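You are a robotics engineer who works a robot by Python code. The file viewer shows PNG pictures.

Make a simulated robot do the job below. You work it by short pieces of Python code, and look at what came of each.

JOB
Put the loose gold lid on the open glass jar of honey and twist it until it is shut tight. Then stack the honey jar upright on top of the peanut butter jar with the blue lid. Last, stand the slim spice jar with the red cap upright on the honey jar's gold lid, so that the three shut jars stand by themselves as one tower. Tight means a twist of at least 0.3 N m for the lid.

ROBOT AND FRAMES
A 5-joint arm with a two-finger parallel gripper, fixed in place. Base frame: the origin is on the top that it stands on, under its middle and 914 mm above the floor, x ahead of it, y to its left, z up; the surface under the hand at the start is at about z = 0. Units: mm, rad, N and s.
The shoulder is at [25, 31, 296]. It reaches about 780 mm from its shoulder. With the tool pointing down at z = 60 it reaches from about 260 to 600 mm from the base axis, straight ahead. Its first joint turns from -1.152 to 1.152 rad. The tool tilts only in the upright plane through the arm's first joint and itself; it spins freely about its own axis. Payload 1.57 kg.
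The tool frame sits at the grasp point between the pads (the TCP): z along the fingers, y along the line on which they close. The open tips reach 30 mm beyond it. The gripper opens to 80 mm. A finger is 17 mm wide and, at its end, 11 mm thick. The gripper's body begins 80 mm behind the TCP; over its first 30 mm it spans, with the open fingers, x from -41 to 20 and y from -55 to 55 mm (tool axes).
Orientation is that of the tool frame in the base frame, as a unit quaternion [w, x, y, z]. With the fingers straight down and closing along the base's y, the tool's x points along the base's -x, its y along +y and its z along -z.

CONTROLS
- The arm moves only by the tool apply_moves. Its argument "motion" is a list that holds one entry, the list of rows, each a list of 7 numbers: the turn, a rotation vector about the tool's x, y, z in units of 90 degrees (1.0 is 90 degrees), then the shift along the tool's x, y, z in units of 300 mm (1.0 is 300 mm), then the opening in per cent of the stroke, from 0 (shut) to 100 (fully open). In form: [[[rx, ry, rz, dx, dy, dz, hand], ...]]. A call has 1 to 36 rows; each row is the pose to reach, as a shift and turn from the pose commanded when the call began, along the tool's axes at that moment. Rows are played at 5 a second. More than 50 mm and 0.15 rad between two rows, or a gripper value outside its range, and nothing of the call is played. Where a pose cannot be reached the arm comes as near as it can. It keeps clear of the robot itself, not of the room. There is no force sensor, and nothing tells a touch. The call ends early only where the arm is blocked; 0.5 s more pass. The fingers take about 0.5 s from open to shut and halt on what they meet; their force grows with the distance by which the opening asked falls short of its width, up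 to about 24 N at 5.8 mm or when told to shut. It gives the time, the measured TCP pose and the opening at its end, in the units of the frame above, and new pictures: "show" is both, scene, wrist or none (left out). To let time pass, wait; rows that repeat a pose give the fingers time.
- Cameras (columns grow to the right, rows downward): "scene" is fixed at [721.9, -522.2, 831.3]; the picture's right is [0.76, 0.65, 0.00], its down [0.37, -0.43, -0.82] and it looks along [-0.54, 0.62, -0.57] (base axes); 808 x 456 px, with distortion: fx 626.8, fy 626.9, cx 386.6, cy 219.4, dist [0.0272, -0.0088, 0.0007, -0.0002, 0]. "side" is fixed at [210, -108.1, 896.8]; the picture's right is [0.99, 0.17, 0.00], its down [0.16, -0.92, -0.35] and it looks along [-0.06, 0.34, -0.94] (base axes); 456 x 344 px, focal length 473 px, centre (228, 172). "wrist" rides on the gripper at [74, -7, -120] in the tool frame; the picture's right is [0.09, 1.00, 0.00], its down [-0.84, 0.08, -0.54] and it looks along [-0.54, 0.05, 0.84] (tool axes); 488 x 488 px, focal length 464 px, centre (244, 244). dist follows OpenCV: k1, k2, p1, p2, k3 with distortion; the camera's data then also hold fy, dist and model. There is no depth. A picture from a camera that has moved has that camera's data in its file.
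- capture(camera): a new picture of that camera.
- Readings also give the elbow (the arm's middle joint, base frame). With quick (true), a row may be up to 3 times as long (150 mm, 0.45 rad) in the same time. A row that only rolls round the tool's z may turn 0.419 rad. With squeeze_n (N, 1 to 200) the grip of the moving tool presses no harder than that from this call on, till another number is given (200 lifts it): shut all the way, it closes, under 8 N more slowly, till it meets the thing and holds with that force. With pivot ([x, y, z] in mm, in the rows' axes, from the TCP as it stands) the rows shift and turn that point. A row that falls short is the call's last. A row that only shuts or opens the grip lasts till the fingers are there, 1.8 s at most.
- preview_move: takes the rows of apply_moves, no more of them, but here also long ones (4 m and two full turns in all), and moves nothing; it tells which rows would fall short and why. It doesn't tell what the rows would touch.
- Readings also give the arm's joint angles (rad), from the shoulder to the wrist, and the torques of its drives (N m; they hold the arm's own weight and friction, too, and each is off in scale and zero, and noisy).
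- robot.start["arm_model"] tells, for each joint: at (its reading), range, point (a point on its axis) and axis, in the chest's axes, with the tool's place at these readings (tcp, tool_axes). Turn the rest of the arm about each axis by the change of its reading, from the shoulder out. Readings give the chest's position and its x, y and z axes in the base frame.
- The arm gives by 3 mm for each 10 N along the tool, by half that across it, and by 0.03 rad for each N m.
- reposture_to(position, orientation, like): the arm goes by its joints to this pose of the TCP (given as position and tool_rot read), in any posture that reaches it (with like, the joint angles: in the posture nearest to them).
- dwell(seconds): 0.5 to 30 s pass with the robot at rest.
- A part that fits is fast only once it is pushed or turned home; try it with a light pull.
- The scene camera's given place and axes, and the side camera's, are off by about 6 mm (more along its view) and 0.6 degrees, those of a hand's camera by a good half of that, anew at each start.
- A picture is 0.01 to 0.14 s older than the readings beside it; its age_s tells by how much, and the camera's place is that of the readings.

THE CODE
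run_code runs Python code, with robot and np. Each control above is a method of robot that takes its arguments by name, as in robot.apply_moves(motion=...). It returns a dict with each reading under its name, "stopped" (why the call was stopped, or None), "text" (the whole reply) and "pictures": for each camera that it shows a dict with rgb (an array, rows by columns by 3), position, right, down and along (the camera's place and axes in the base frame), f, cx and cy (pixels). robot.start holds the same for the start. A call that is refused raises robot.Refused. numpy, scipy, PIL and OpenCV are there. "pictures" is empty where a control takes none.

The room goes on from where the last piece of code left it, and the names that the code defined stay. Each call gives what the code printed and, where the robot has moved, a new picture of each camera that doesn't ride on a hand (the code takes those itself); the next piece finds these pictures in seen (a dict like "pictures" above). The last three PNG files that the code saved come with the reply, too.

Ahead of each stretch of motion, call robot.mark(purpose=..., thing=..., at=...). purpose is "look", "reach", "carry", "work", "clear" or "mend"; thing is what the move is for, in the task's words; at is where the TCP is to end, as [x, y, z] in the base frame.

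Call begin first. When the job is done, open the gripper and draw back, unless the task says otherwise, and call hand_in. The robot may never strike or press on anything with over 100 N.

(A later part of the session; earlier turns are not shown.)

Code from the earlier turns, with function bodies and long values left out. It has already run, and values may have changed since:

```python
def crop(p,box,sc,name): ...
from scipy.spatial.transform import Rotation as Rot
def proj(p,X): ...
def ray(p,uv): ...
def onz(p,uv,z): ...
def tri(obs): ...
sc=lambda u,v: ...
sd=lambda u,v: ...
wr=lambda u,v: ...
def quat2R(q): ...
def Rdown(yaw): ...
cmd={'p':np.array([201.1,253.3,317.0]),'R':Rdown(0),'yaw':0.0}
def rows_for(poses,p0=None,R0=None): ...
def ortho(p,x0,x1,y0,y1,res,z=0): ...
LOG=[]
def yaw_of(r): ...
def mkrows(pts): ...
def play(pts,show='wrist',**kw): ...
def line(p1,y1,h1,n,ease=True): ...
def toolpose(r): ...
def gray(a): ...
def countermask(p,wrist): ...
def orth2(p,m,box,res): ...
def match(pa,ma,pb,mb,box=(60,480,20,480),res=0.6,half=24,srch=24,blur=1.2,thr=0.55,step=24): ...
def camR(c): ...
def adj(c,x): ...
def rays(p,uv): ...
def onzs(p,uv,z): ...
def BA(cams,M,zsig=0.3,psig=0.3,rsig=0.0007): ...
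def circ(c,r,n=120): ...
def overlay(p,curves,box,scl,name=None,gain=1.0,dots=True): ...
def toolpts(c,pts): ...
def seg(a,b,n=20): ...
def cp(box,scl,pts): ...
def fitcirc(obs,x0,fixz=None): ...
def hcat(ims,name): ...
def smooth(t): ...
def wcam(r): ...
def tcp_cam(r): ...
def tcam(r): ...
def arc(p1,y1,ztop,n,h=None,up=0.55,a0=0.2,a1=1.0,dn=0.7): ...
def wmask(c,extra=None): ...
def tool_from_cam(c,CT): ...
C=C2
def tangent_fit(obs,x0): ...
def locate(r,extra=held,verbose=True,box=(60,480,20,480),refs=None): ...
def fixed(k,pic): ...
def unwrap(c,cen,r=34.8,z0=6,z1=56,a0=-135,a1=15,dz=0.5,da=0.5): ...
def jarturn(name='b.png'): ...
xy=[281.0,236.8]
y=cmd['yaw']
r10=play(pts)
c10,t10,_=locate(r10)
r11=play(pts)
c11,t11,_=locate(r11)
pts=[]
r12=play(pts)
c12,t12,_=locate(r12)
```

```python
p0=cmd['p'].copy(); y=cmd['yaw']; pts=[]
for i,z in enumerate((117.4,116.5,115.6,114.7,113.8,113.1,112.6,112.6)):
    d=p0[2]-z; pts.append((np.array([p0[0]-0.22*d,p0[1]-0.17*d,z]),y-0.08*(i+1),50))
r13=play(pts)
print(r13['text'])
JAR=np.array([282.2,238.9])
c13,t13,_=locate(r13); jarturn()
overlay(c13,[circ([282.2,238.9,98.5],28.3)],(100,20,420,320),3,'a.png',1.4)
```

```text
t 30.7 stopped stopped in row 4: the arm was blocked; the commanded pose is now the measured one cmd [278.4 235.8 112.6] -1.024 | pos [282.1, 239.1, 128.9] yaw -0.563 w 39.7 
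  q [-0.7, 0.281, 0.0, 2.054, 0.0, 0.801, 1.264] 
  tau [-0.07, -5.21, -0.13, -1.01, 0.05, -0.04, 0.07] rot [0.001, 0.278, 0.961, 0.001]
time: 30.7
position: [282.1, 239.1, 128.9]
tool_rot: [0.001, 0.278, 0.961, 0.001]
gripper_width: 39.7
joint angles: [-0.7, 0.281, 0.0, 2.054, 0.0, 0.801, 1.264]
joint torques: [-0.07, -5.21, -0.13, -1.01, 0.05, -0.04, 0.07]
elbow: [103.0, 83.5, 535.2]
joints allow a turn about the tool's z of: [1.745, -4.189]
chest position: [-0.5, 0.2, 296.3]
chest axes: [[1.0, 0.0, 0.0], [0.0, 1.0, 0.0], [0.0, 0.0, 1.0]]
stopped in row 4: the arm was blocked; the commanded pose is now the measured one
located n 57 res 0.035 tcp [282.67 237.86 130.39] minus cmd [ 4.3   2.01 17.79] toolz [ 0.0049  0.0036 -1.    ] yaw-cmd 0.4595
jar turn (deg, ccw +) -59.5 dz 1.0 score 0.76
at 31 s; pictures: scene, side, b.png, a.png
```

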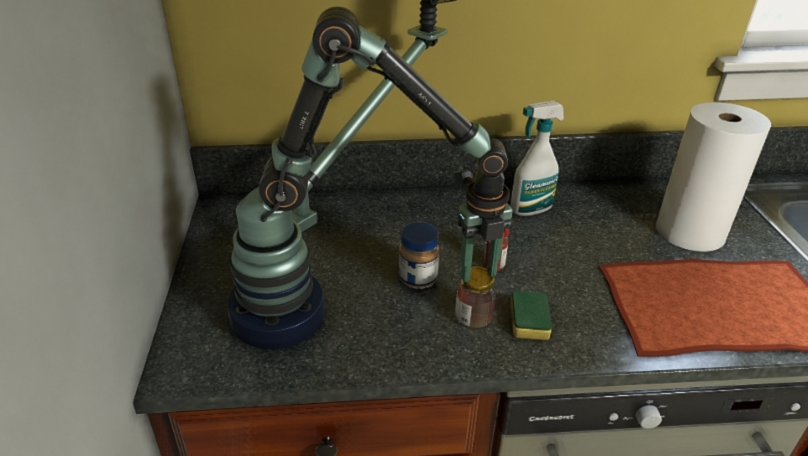

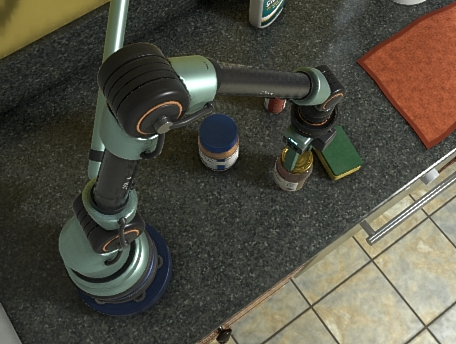

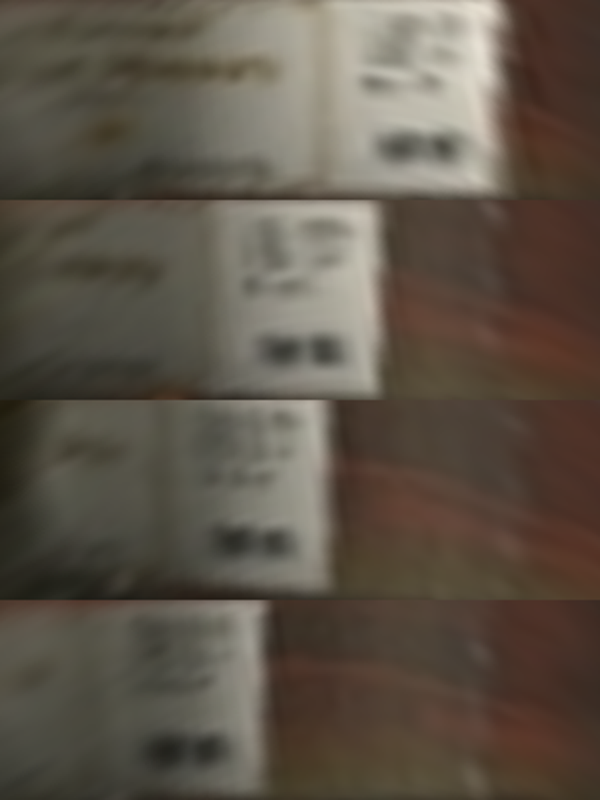

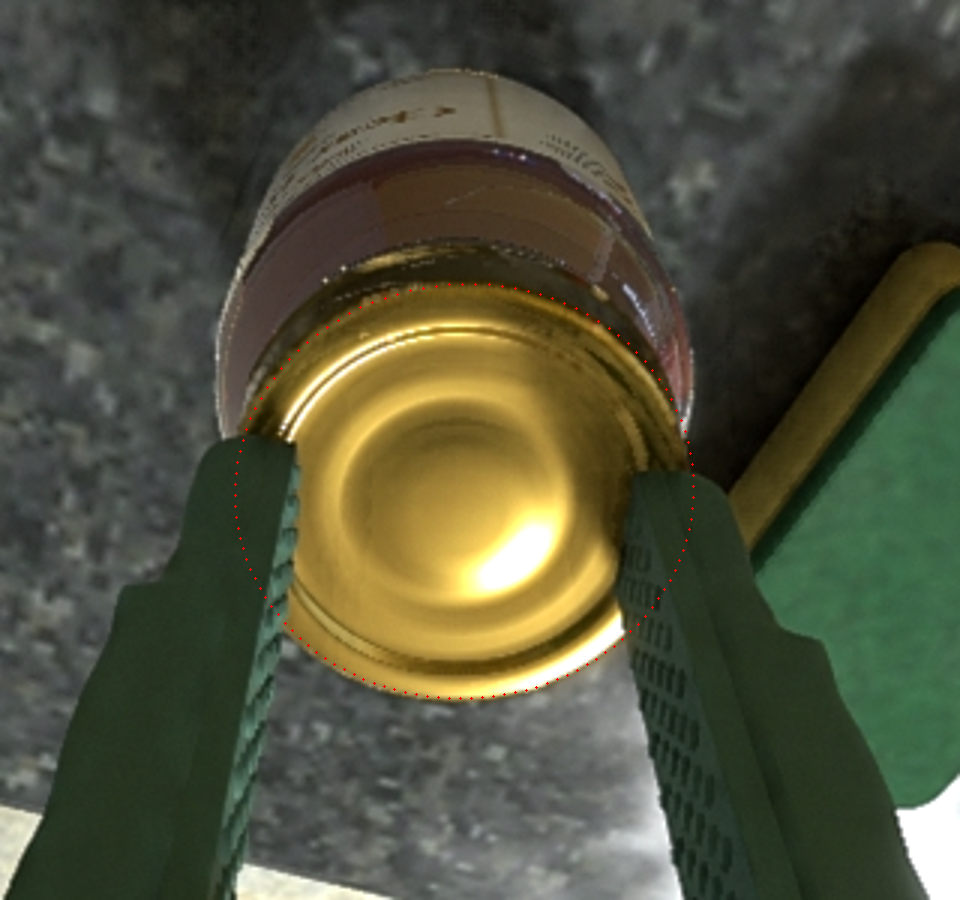

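```python
cmd['p']=t13.copy(); cmd['yaw']=-0.5645
cs=[]
for d_,s_,w_ in [((668,383),(795,546),(606,362)),((802,326),(1003,550),(657,460)),((916,512),(1032,778),(506,534)),((776,580),(812,764),(443,442))]:
    X,e=tri([(C['D'],sd(*d_)),(C['S'],sc(*s_)),(C['w0'],wr(*w_))]); cs.append(X); print(np.round(X,1),e)
cs=np.array(cs); SP=cs.mean(0); print('centre',SP,[round(np.linalg.norm(cs[i]-cs[i-1]),1) for i in range(4)])
poly=np.vstack([seg(cs[i-1],cs[i],40) for i in range(4)]); poly0=poly.copy(); poly0[:,2]=0
hcat([overlay(C['w0'],[poly,poly0,circ(SP,33)],(210,160,340,275),5,gain=1.4),overlay(fixed('S',seen['scene']),[poly,poly0,circ(SP,33)],(495,280,565,350),8,gain=1.4)],'a.png')
l13=fitcirc([(c13,cp((100,20),3,[(290,628),(340,668),(400,692),(460,700),(520,693),(580,668),(625,635)]))],[282,238,98.5,28.3],fixz=98.5)
print(t13)
```

```text
[313.8 318.2  29.6] [array([-0.8,  0.2]), array([0.2, 0.2]), array([0.4, 1.4])]
[365.1 353.2  33.1] [array([-0.3, -0.5]), array([-1. ,  0.9]), array([0.6, 1.9])]
[419.2 280.1  27.8] [array([0.3, 0.6]), array([ 0.6, -0.6]), array([-0. , -1.1])]
[366.7 242.3  26.2] [array([-0.2,  0.5]), array([ 0.2, -0.2]), array([0.4, 0.1])]
centre [366.2016 298.4393  29.1655] [np.float64(92.6), np.float64(62.2), np.float64(91.1), np.float64(64.7)]
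[282.95 238.34  98.5   27.58] rms 0.05
[282.667  237.8575 130.3875]
at 31 s; pictures: a.png
```

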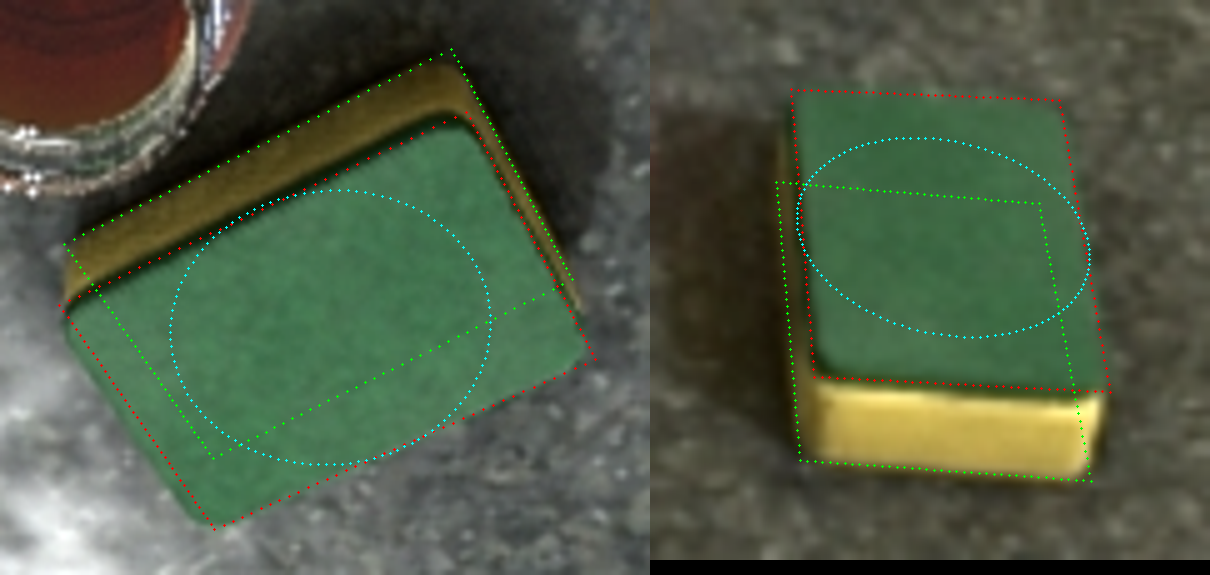

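```python
robot.mark(purpose='reach',thing='honey jar',at=[283,238,117])
y=cmd['yaw']; xy=[282.7,238.0]
pts=[(np.array([*xy,z]),y,h) for z,h in [(133.5,50),(135,70),(135,88),(134.5,88),(132,88),(126,88),(120,88),(117,88),(116.5,88)]]
r14=play(pts)
c14,t14,_=locate(r14)
l14=overlay(tcam(r14),[circ([0,0,18.0],28.3)],(100,20,420,320),3,'a.png',1.4)
```

```text
t 32.6 stopped None cmd [282.7 238.  116.5] -0.565 | pos [282.6, 238.8, 115.5] yaw -0.564 w 70.9 
  q [-0.702, 0.314, 0.0, 2.068, 0.0, 0.747, 1.265] 
  tau [0.0, -6.46, -0.09, -1.77, 0.04, -0.03, 0.04] rot [0.003, 0.278, 0.96, 0.005]
located n 57 res 0.028 tcp [282.35 238.47 116.3 ] minus cmd [-0.35  0.47 -0.2 ] toolz [ 0.0095  0.0066 -1.    ] yaw-cmd -0.001
at 33 s; pictures: scene, side, a.png
```

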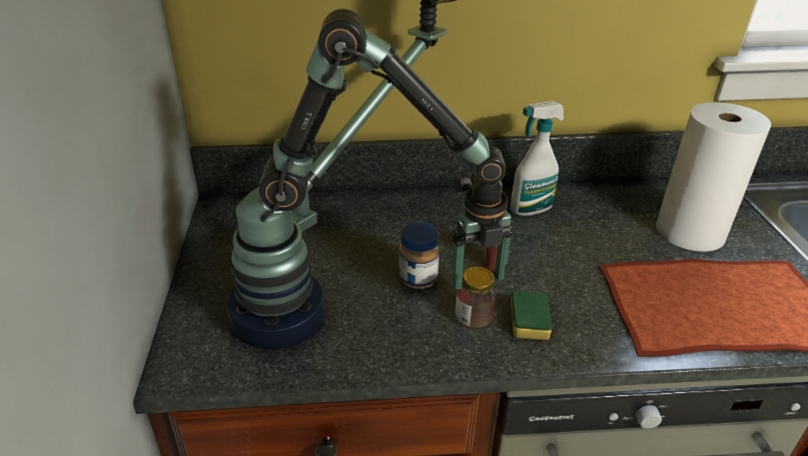

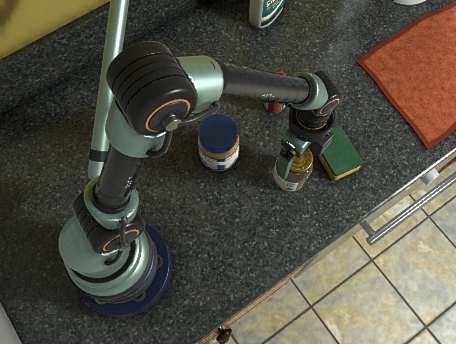

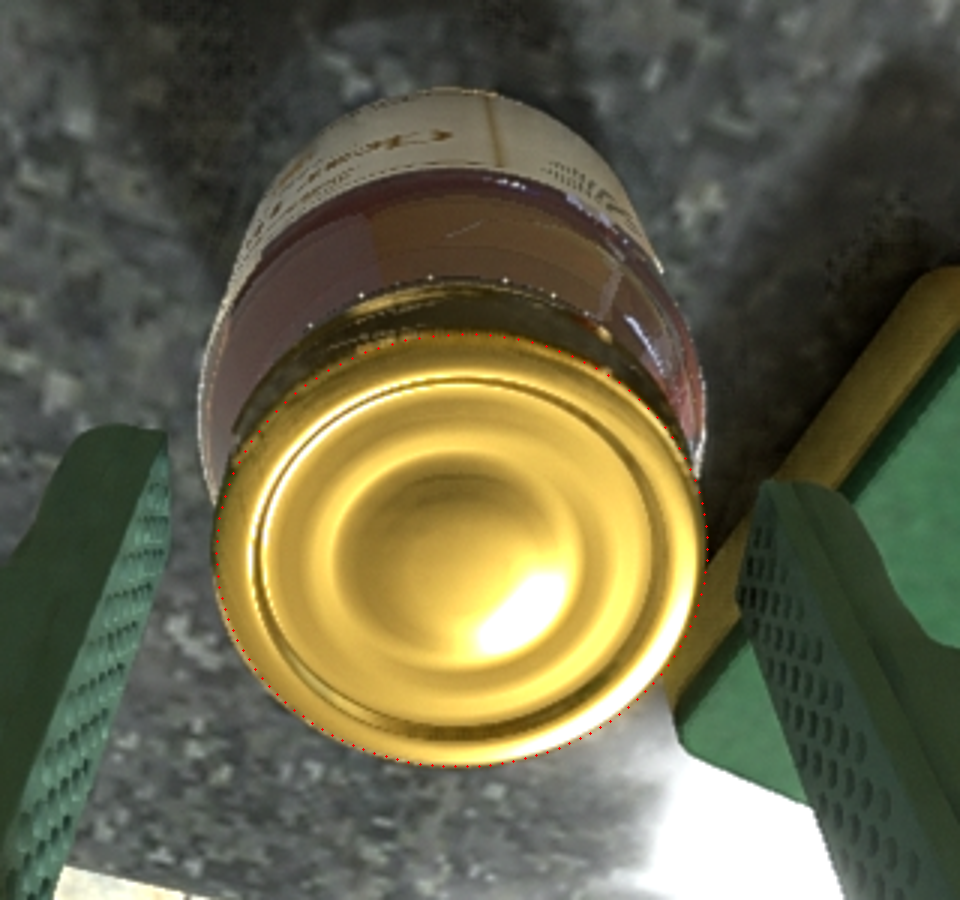

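```python
def rows_general(pts,R0,p0):
    rows=[]
    for p,yw,h in pts:
        rv=(R0.inv()*Rdown(yw)).as_rotvec()/(np.pi/2); d=R0.inv().apply(np.array(p,float)-p0)/300
        rows.append([float(v) for v in list(rv)+list(d)+[h]])
    return rows
def play_from(pts,toolz,show='wrist'):
    # the commanded tool leans so that its z is toolz; the rows bring it upright
    z=np.array(toolz,float); z/=np.linalg.norm(z); ax=np.cross([0,0,-1.],z)
    R0=Rot.from_rotvec(ax)*Rdown(cmd['yaw'])
    r=robot.apply_moves(motion=[rows_general(pts,R0,cmd['p'])],show=show)
    cmd['p']=np.array(pts[-1][0],float); cmd['yaw']=pts[-1][1]; cmd['h']=pts[-1][2]; LOG.append(r)
    print('t',r['time'],'stopped',r['stopped'],'cmd',np.round(cmd['p'],1),round(cmd['yaw'],3),'| pos',r['position'],'yaw',round(yaw_of(r),3),'w',r['gripper_width'],'\n  q',r['joint angles'],'\n  tau',r['joint torques'], 'rot',r['tool_rot'])
    return r
y=cmd['yaw']; p=cmd['p']+np.array([0.2,0.0,0])
robot.mark(purpose='reach',thing='honey jar',at=[283,238,117])
r15=play_from([(p,y,80),(p,y,0)],[0.0083,0.0066,-1])
c15,t15,_=locate(r15)
robot.mark(purpose='carry',thing='honey jar',at=[366,298,146])
pts=arc([366.4,298.0,152],y+0.25,163,14,up=0.45,a0=0.3,a1=0.92,dn=0.72)
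r16=play(pts)
c16,t16,_=locate(r16,box=(150,560,100,520))
overlay(c16,[poly,circ([t16[0],t16[1],t16[2]-116.3],33),circ([t16[0],t16[1],t16[2]-18],28.3)],(60,0,440,320),3,'a.png',1.4)
crop(seen['scene'],(480,225,580,355),7,'b.png')
```

```text
t 33.5 stopped None cmd [282.9 238.  116.5] -0.565 | pos [282.4, 238.7, 115.4] yaw -0.563 w 58.4 
  q [-0.7, 0.321, 0.0, 2.059, 0.0, 0.759, 1.265] 
  tau [-0.01, -6.61, -0.03, -2.25, 0.03, 0.01, 0.05] rot [0.001, 0.278, 0.961, 0.0]
located n 57 res 0.042 tcp [282.23 238.37 116.22] minus cmd [-0.67  0.37 -0.28] toolz [ 0.0017  0.0003 -0.9999] yaw-cmd -0.001
t 36.6 stopped None cmd [366.4 298.  152. ] -0.314 | pos [366.2, 297.9, 149.7] yaw -0.319 w 58.4 
  q [-0.682, 0.572, 0.0, 1.536, 0.0, 1.031, 1.0] 
  tau [-0.36, -12.36, -0.09, -3.27, 0.05, -0.02, 0.06] rot [0.001, 0.159, 0.987, 0.001]
located n 89 res 0.031 tcp [365.72 298.25 151.3 ] minus cmd [-0.68  0.25 -0.7 ] toolz [ 0.0034  0.0019 -1.    ] yaw-cmd -0.0035
at 37 s; pictures: scene, side, a.png, b.png
```

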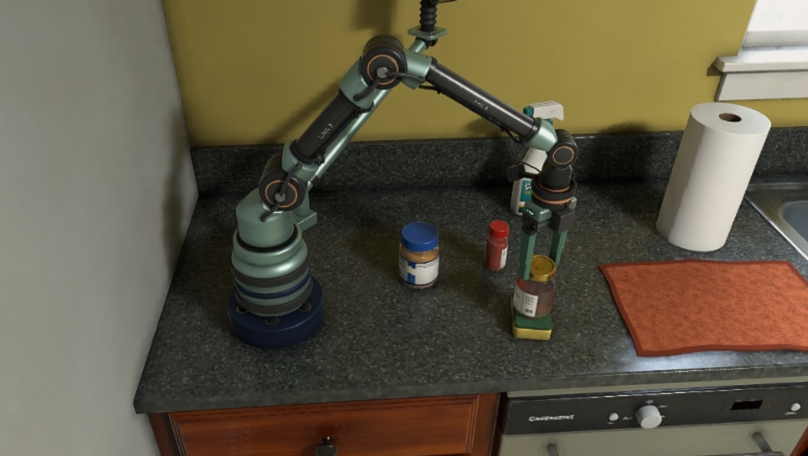

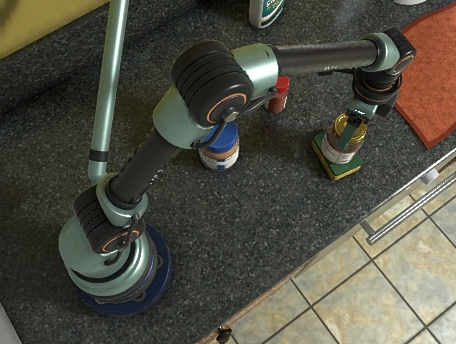

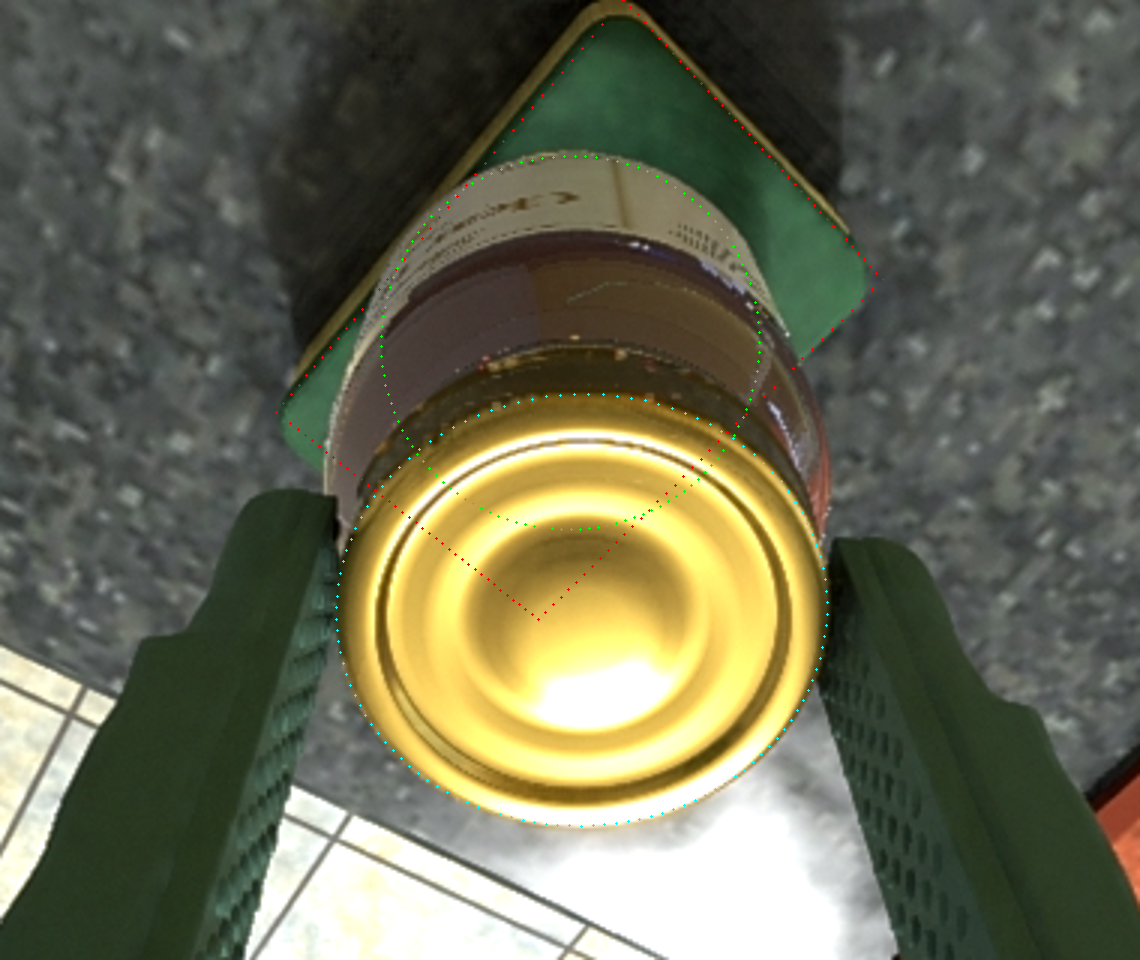

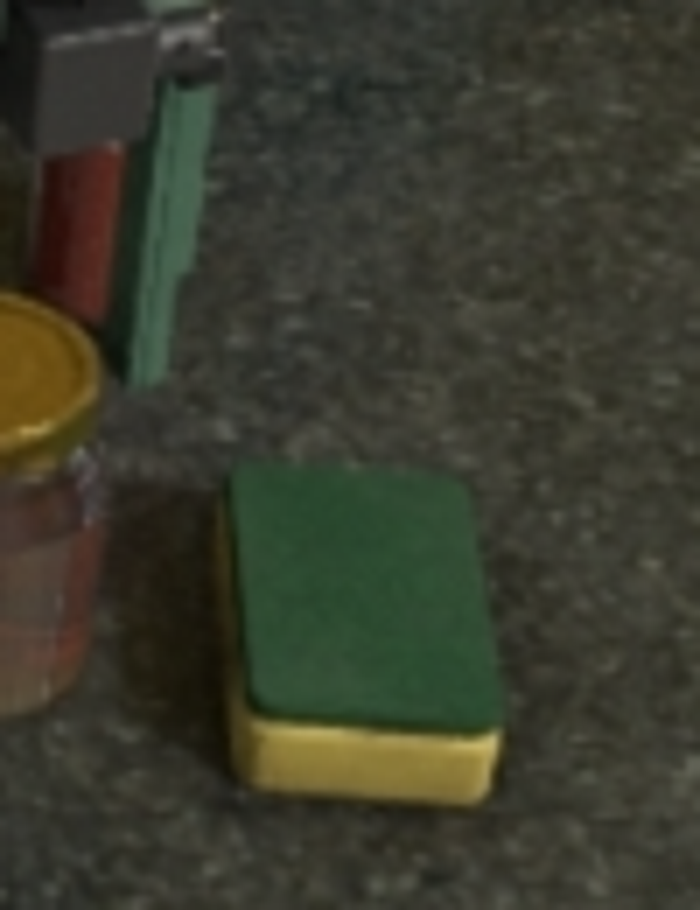

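```python
robot.mark(purpose='work',thing='gold lid',at=[366,298,145])
y=cmd['yaw']; pts=[]
for z,d in [(148.5,0),(145.5,0),(143,0),(141.3,0.0),(141.0,0.05),(141.0,0.11),(141.0,0.17),(141.0,0.22),(141.0,0.25)]:
    f=np.clip((146-z)/5,0,1); pts.append((np.array([366.6-0.8*f,298.0-0.6*f,z]),y-d,0))
r17=play(pts)
c17,t17,_=locate(r17,box=(150,560,100,520))
hcat([overlay(c16,[poly],(130,0,370,300),3,gain=1.4),overlay(c17,[poly,circ([t17[0],t17[1],t17[2]-18],28.3)],(130,0,370,300),3,gain=1.4)],'a.png')
```

```text
t 38.7 stopped None cmd [365.8 297.4 141. ] -0.564 | pos [365.3, 298.6, 143.2] yaw -0.561 w 58.4 
  q [-0.682, 0.588, 0.0, 1.536, 0.0, 1.018, 1.244] 
  tau [0.08, -7.7, -0.1, -1.55, 0.03, 0.07, 0.12] rot [0.0, 0.277, 0.961, 0.0]
located n 72 res 0.025 tcp [365.8  298.27 144.24] minus cmd [-0.    0.87  3.24] toolz [ 0.0004  0.0005 -0.9999] yaw-cmd 0.0025
at 39 s; pictures: scene, side, a.png
```

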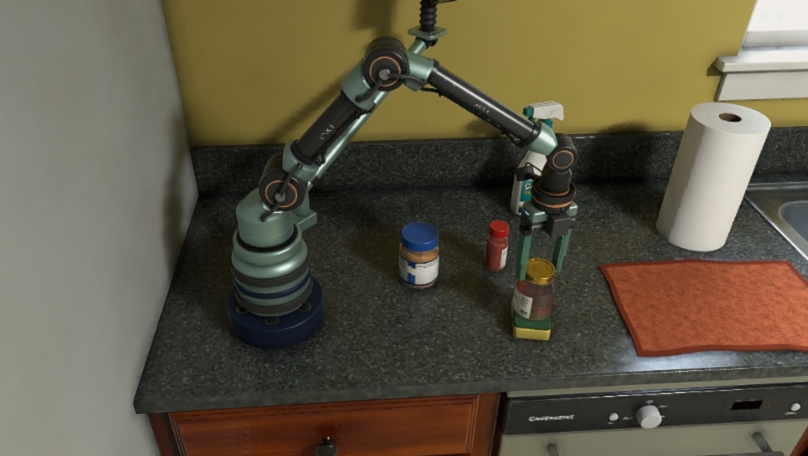

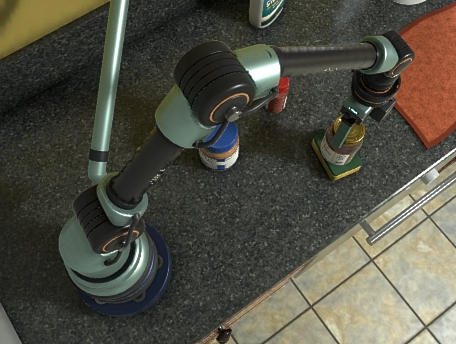

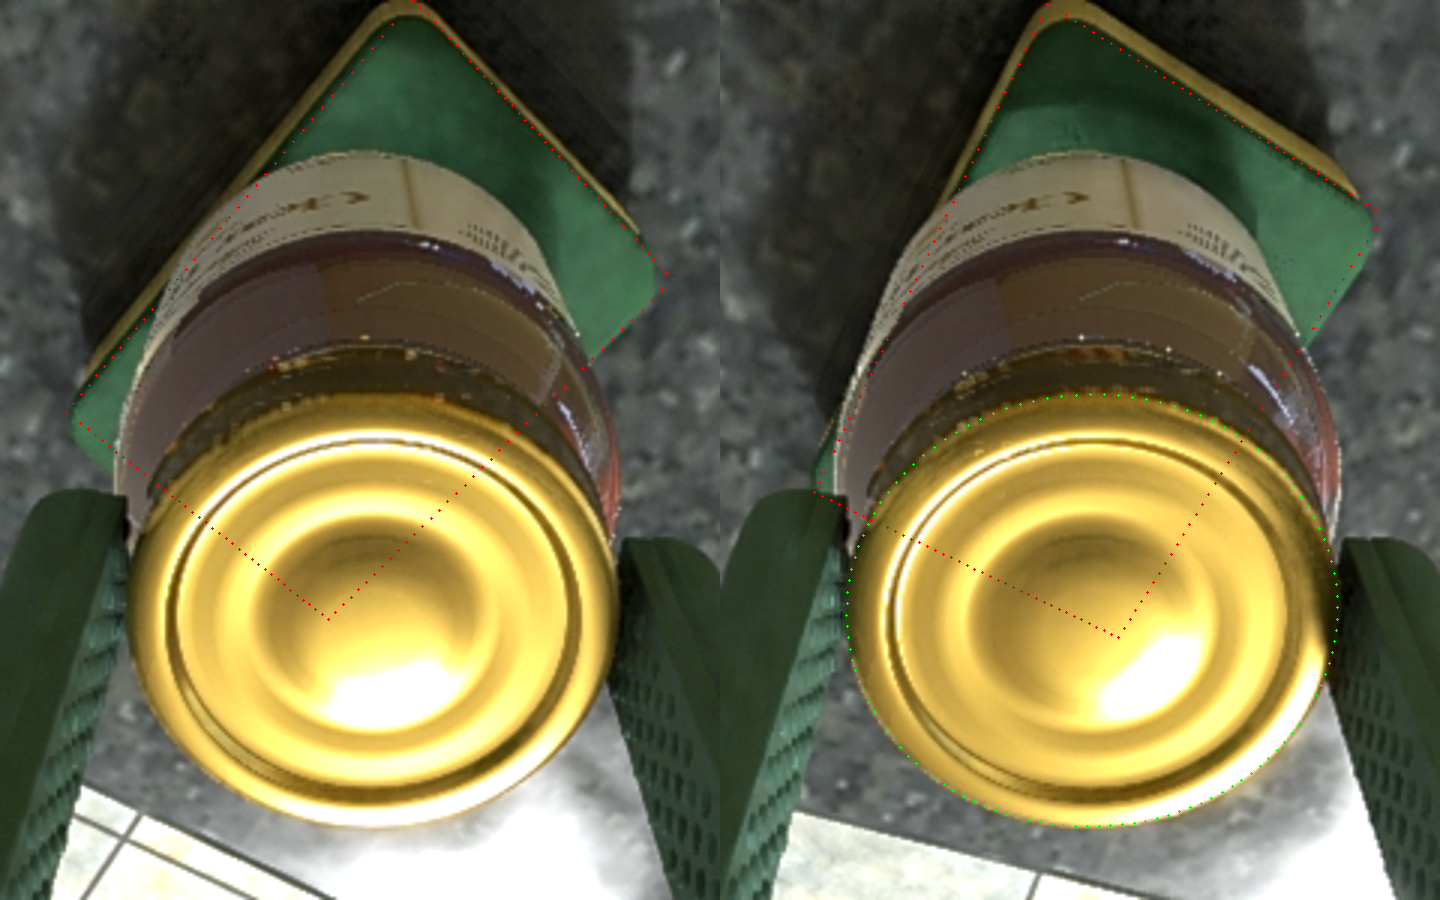

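```python
T=[r17['joint torques']]
for i in range(3):
    r=robot.dwell(seconds=0.5); T.append(r['joint torques']); print(r['time'],r['position'],r['joint angles'],r['joint torques'])
print(np.mean(T,0),np.std(T,0))
for r in LOG: print(r['time'],r['joint angles'][6],r['joint torques'])
```

```text
39.2 [365.3, 298.5, 143.2] [-0.682, 0.588, 0.0, 1.538, 0.0, 1.016, 1.246] [0.07, -7.4, -0.06, -1.76, 0.03, 0.06, 0.09]
39.7 [365.3, 298.5, 143.2] [-0.682, 0.588, 0.0, 1.538, 0.0, 1.016, 1.246] [-0.01, -7.37, -0.03, -1.8, 0.04, 0.06, 0.07]
40.2 [365.3, 298.5, 143.2] [-0.682, 0.588, 0.0, 1.538, 0.0, 1.016, 1.246] [0.0, -7.43, -0.03, -1.7, 0.04, 0.08, 0.08]
[ 0.035  -7.475  -0.055  -1.7025  0.035   0.0675  0.09  ] [0.0403 0.1316 0.0287 0.095  0.005  0.0083 0.0187]
3.1 -0.799 [0.34, -4.3, 0.0, -2.39, 0.04, 0.1, 0.05]
5.7 -2.187 [0.2, -4.69, 0.15, -1.95, 0.04, 0.01, 0.04]
8.1 -2.841 [0.49, -4.93, 0.15, -1.11, 0.02, -0.06, -0.01]
9.0 -2.841 [0.17, -5.56, 0.04, -0.91, 0.03, 0.02, 0.02]
12.3 -2.892 [0.38, -6.31, 0.1, -2.01, 0.04, -0.07, 0.02]
13.7 -2.896 [-0.01, -2.62, 0.02, -0.5, 0.03, 0.17, 0.0]
18.0 -0.302 [1.7, -3.92, 0.05, -1.66, 0.04, -0.16, 0.07]
21.2 1.592 [0.31, 0.06, 0.0, 0.22, 0.03, -0.15, 0.19]
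22.5 2.047 [0.21, 0.37, -0.14, 0.71, 0.05, 0.31, 0.18]
25.8 0.703 [-0.49, -6.11, 0.03, -1.85, 0.04, -0.01, -0.01]
27.6 0.703 [0.01, -5.39, -0.08, -1.16, 0.02, -0.1, 0.02]
29.6 1.07 [-0.27, 7.03, -0.05, 2.89, 0.01, -0.4, 0.28]
30.7 1.264 [-0.07, -5.21, -0.13, -1.01, 0.05, -0.04, 0.07]
32.6 1.265 [0.0, -6.46, -0.09, -1.77, 0.04, -0.03, 0.04]
33.5 1.265 [-0.01, -6.61, -0.03, -2.25, 0.03, 0.01, 0.05]
36.6 1.0 [-0.36, -12.36, -0.09, -3.27, 0.05, -0.02, 0.06]
38.7 1.244 [0.08, -7.7, -0.1, -1.55, 0.03, 0.07, 0.12]
at 40 s; pictures: scene, side
```

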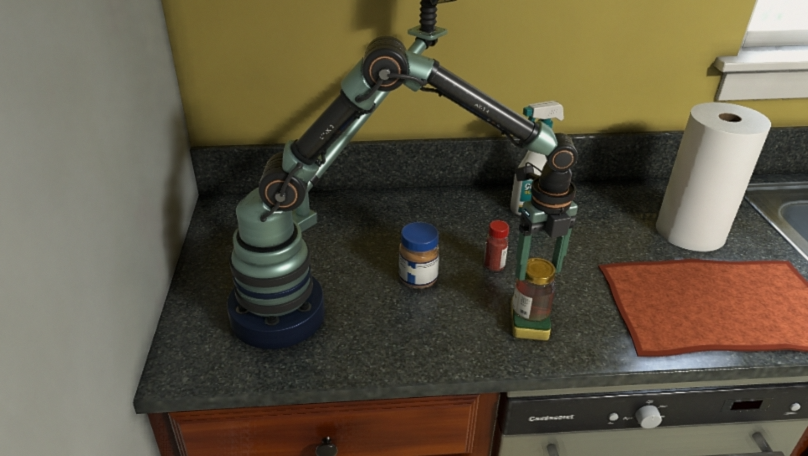

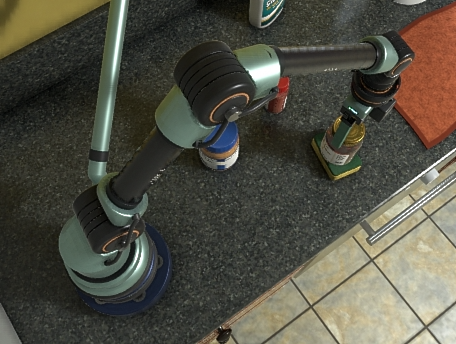

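```python
y=cmd['yaw']; pts=[]
for z,d in [(139.6,0.0),(138.4,0.04),(138.0,0.11),(138.0,0.19),(138.0,0.27)]:
    pts.append((np.array([365.5,297.1,z]),y-d,0))
r18=play(pts)
c18,t18,_=locate(r18,box=(150,560,100,520))
hcat([overlay(c17,[poly],(130,0,370,300),3,gain=1.4),overlay(c18,[poly,circ([t18[0],t18[1],t18[2]-18],28.3)],(130,0,370,300),3,gain=1.4)],'a.png')
```

```text
t 41.5 stopped None cmd [365.5 297.1 138. ] -0.834 | pos [367.2, 297.7, 142.2] yaw -0.834 w 58.4 
  q [-0.682, 0.588, 0.0, 1.543, 0.0, 1.007, 1.517] 
  tau [0.14, -6.04, 0.02, -1.15, 0.05, -0.06, 0.12] rot [0.001, 0.405, 0.914, 0.003]
located n 52 res 0.028 tcp [365.89 297.87 142.73] minus cmd [0.39 0.77 4.73] toolz [ 0.0031  0.0018 -1.    ] yaw-cmd -0.0001
at 41 s; pictures: scene, side, a.png
```

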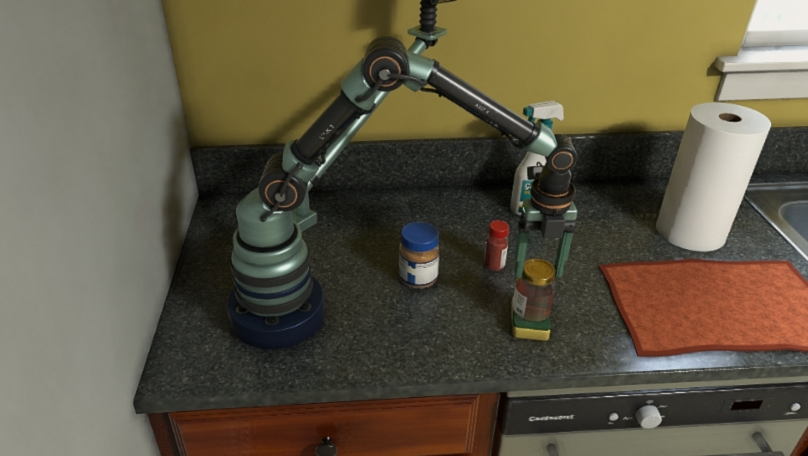

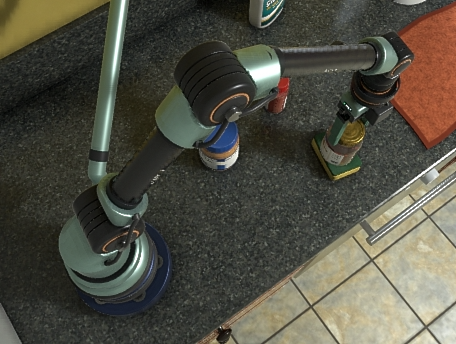

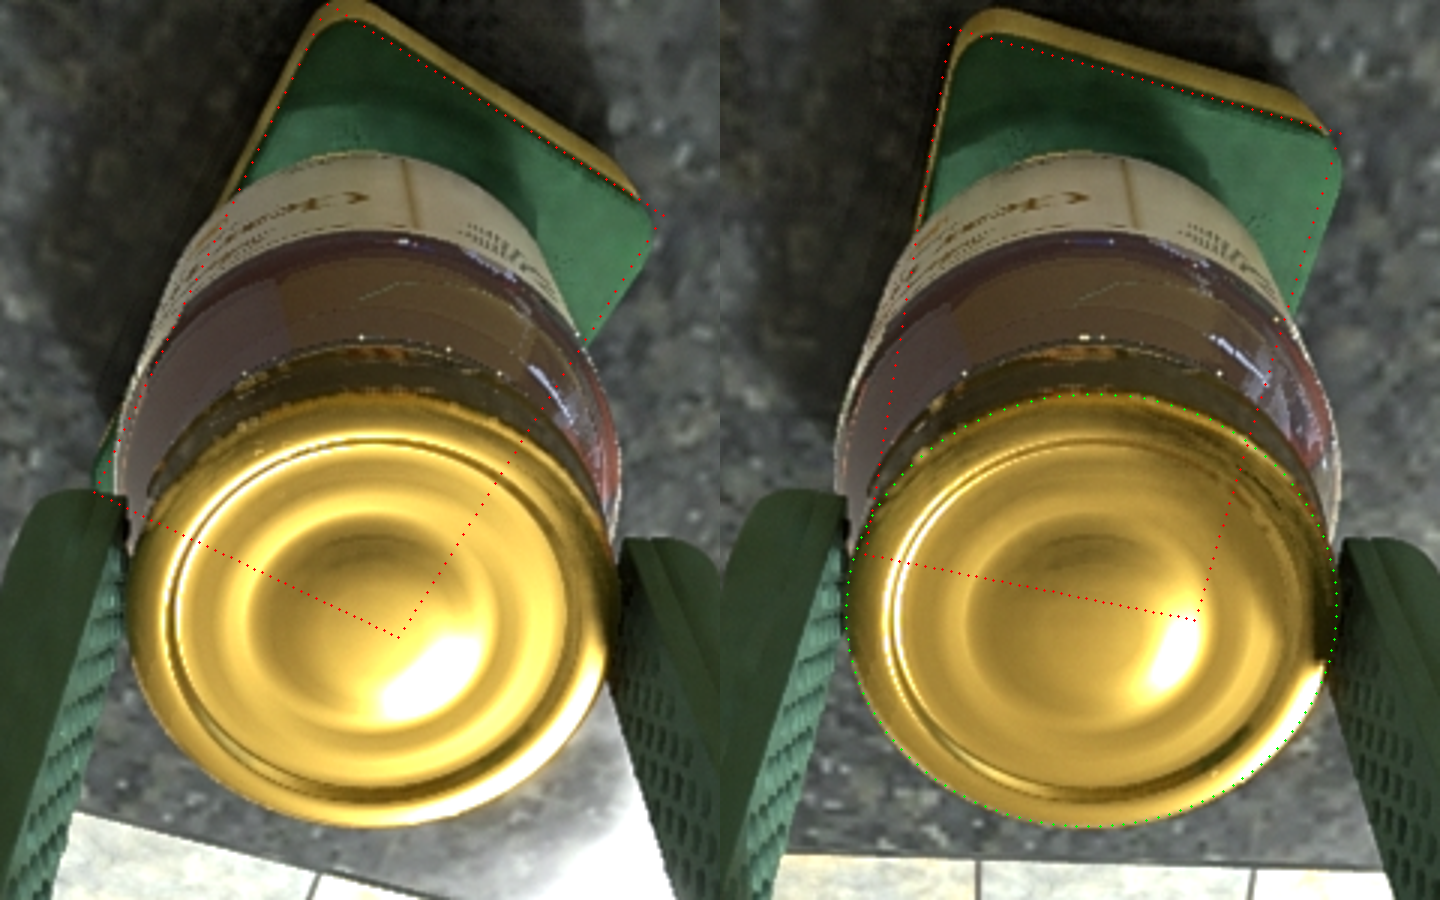

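```python
y=cmd['yaw']; pts=[]
for z,d in [(135.5,0.0),(132.8,0.0),(130.8,0.02),(130.3,0.13),(130.3,0.27),(130.3,0.40)]:
    f=(138-z)/7.7; pts.append((np.array([365.5-0.6*f,297.1-0.5*f,z]),y-d,0))
r19=play(pts)
c19,t19,_=locate(r19,box=(150,560,100,520))
hcat([overlay(c18,[poly],(130,0,370,300),3,gain=1.4),overlay(c19,[poly,circ([t19[0],t19[1],t19[2]-18],28.3)],(130,0,370,300),3,gain=1.4)],'a.png')
crop(robot.capture(camera='scene')['pictures']['scene'],(490,235,580,355),8,'b.png')
```

```text
t 43.0 stopped None cmd [364.9 296.6 130.3] -1.235 | pos [366.7, 297.3, 137.8] yaw -1.23 w 58.4 
  q [-0.682, 0.595, 0.0, 1.546, 0.0, 0.995, 1.911] 
  tau [0.08, -2.15, 0.04, 0.57, 0.03, 0.02, 0.18] rot [0.001, 0.577, 0.817, 0.002]
located n 48 res 0.029 tcp [365.48 297.7  138.56] minus cmd [0.58 1.1  8.26] toolz [ 0.004   0.0022 -0.9999] yaw-cmd 0.0055
at 43 s; pictures: scene, side, a.png, b.png
```

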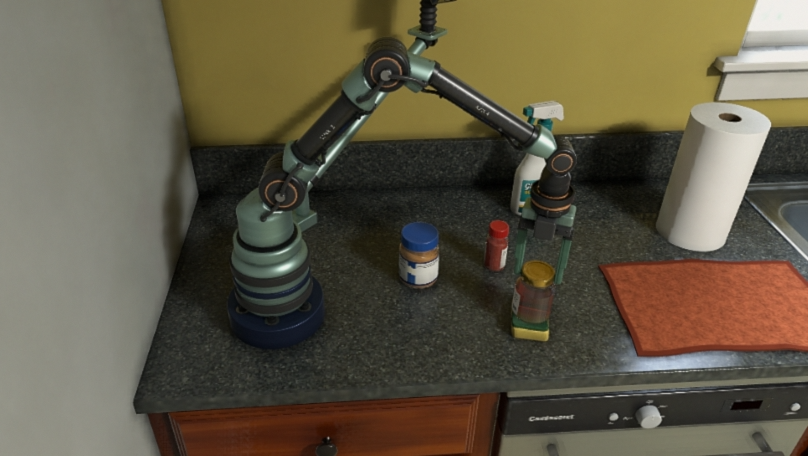

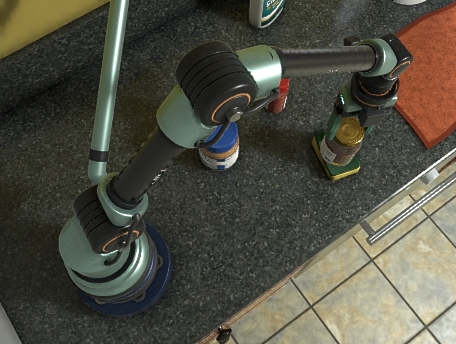

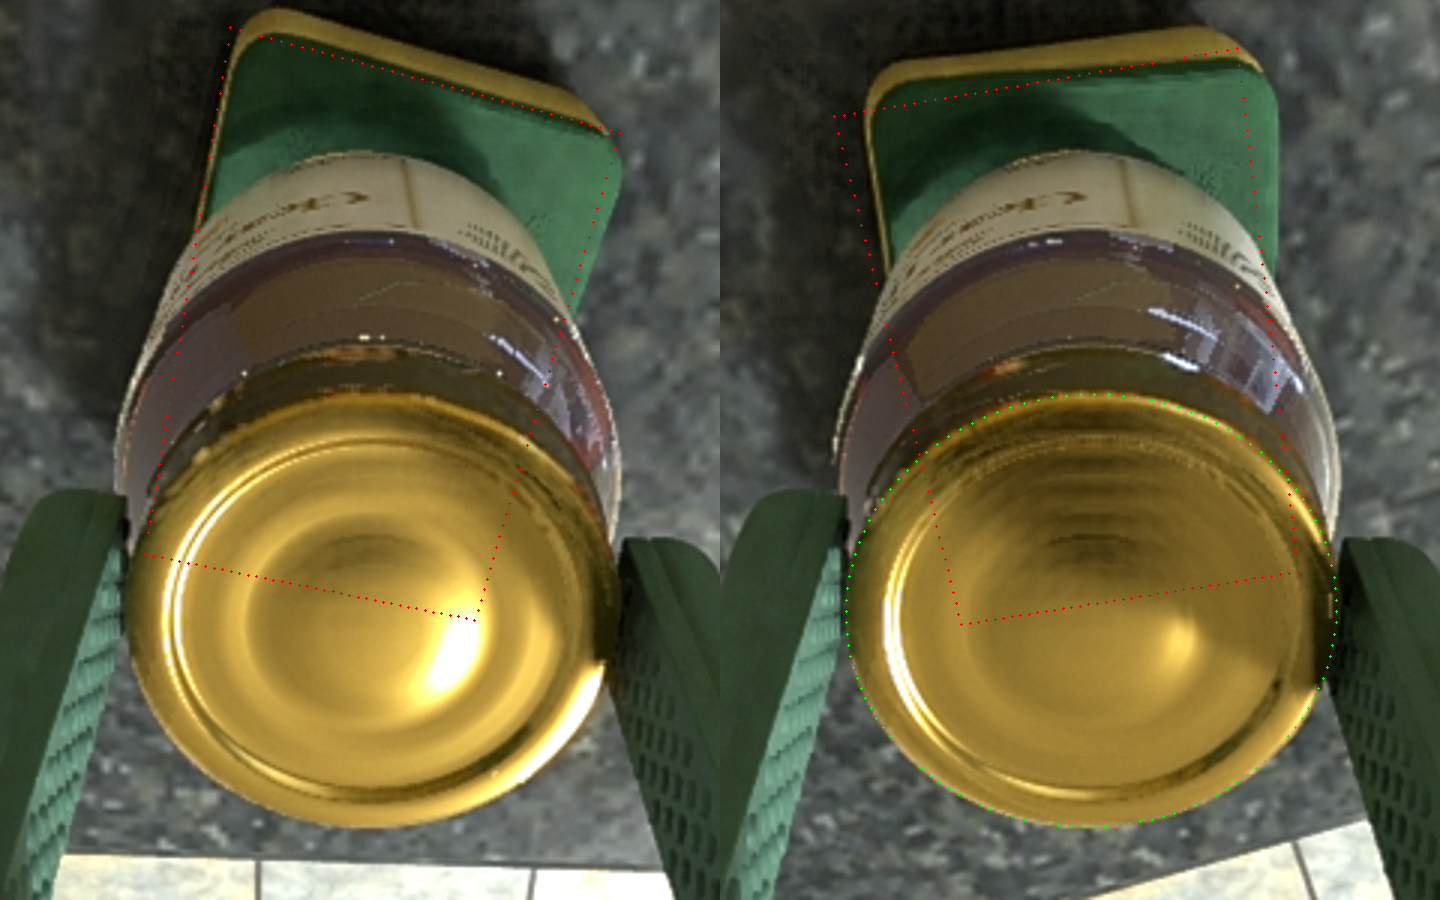

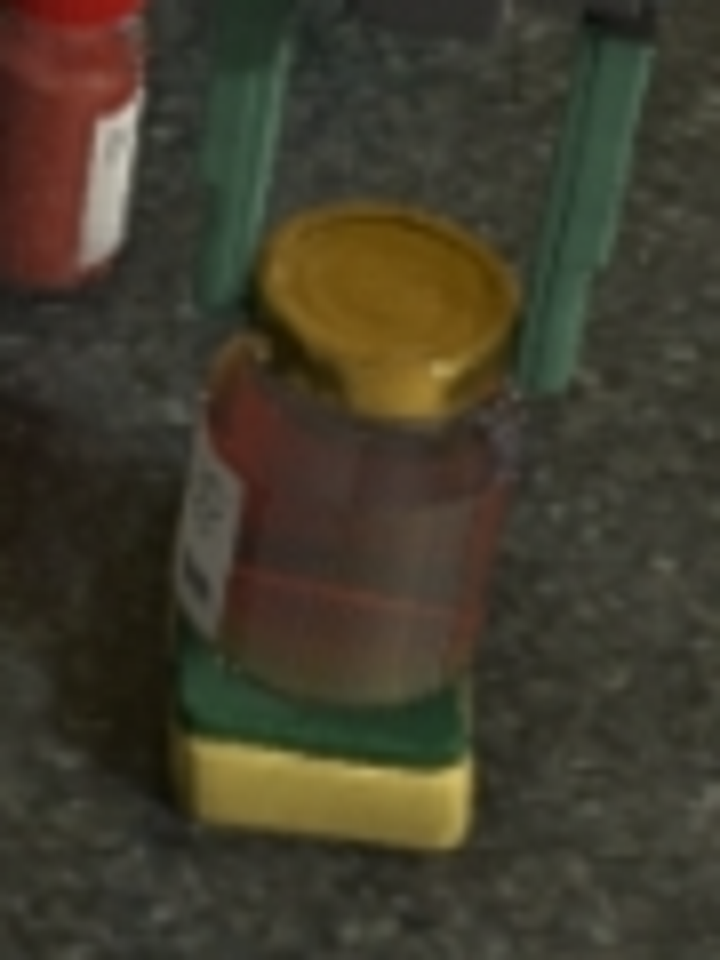

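```python
r=robot.dwell(seconds=0.5); print(r['time'],r['position'],r['joint angles'],r['joint torques'],r['tool_rot'])
w=robot.capture(camera='wrist')
c19b,t19b,_=locate(w,box=(150,560,100,520))
```

```text
43.5 [366.6, 297.3, 137.8] [-0.682, 0.595, 0.0, 1.546, 0.0, 0.995, 1.911] [0.36, -1.44, -0.06, 0.12, 0.02, 0.1, 0.2] [0.0, 0.578, 0.816, 0.002]
located n 47 res 0.027 tcp [365.38 297.63 138.6 ] minus cmd [0.48 1.03 8.3 ] toolz [ 0.0039  0.0022 -0.9999] yaw-cmd 0.0032
at 43 s; pictures: scene, side
```

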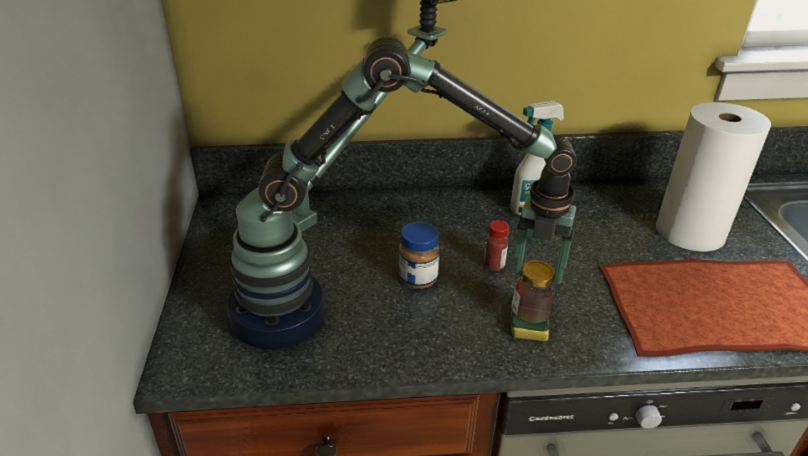

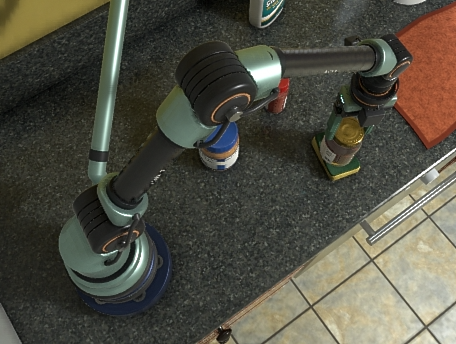

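```python
robot.mark(purpose='mend',thing='honey jar',at=[283,238,116])
p0=cmd['p'].copy(); y0=cmd['yaw']; p1=np.array([283.0,238.0,116.2]); y1=0.15
zs=[138,147,155,159,160,160,159,157,153,146,137,128,121,117.5,116.2]
aa=[0,0,0.01,0.08,0.2,0.36,0.53,0.69,0.83,0.93,0.985,1,1,1,1]
yy=[0,0,0.02,0.1,0.2,0.305,0.41,0.515,0.62,0.725,0.83,0.925,0.985,1,1]
pts=[(np.array([*(p0[:2]+(p1[:2]-p0[:2])*a),z]),y0+(y1-y0)*b,0) for z,a,b in zip(zs,aa,yy)]
for p,yw,h in pts: print(np.round(p,1),'base z',round(p[2]-117,1),'gap to sponge',round(np.hypot(*(p[:2]-SP[:2]))-32-35,1))
r20=play(pts)
c20,t20,_=locate(r20)
overlay(tcam(r20),[circ([0,0,18.0],28.3)],(100,20,420,320),3,'a.png',1.4)
```

```text
[364.9 296.6 138. ] base z 21.0 gap to sponge -64.7
[364.9 296.6 147. ] base z 30.0 gap to sponge -64.7
[364.1 296.  155. ] base z 38.0 gap to sponge -63.8
[358.3 291.9 159. ] base z 42.0 gap to sponge -56.8
[348.5 284.9 160. ] base z 43.0 gap to sponge -44.7
[335.4 275.5 160. ] base z 43.0 gap to sponge -28.6
[321.5 265.5 159. ] base z 42.0 gap to sponge -11.5
[308.4 256.2 157. ] base z 40.0 gap to sponge 4.6
[296.9 248.  153. ] base z 36.0 gap to sponge 18.7
[288.7 242.1 146. ] base z 29.0 gap to sponge 28.8
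[284.2 238.9 137. ] base z 20.0 gap to sponge 34.3
[283. 238. 128.] base z 11.0 gap to sponge 35.8
[283. 238. 121.] base z 4.0 gap to sponge 35.8
[283.  238.  117.5] base z 0.5 gap to sponge 35.8
[283.  238.  116.2] base z -0.8 gap to sponge 35.8
t 46.7 stopped None cmd [283.  238.  116.2] 0.15 | pos [282.9, 239.5, 116.0] yaw 0.148 w 58.4 
  q [-0.7, 0.325, 0.0, 2.054, 0.0, 0.766, 0.553] 
  tau [-0.13, -6.53, 0.15, -2.66, 0.04, -0.06, -0.03] rot [-0.001, -0.074, 0.997, -0.001]
located n 116 res 0.026 tcp [283.4  238.81 116.23] minus cmd [0.4  0.81 0.03] toolz [-0.0011 -0.0021 -0.9999] yaw-cmd -0.0048
at 47 s; pictures: scene, side, a.png
```

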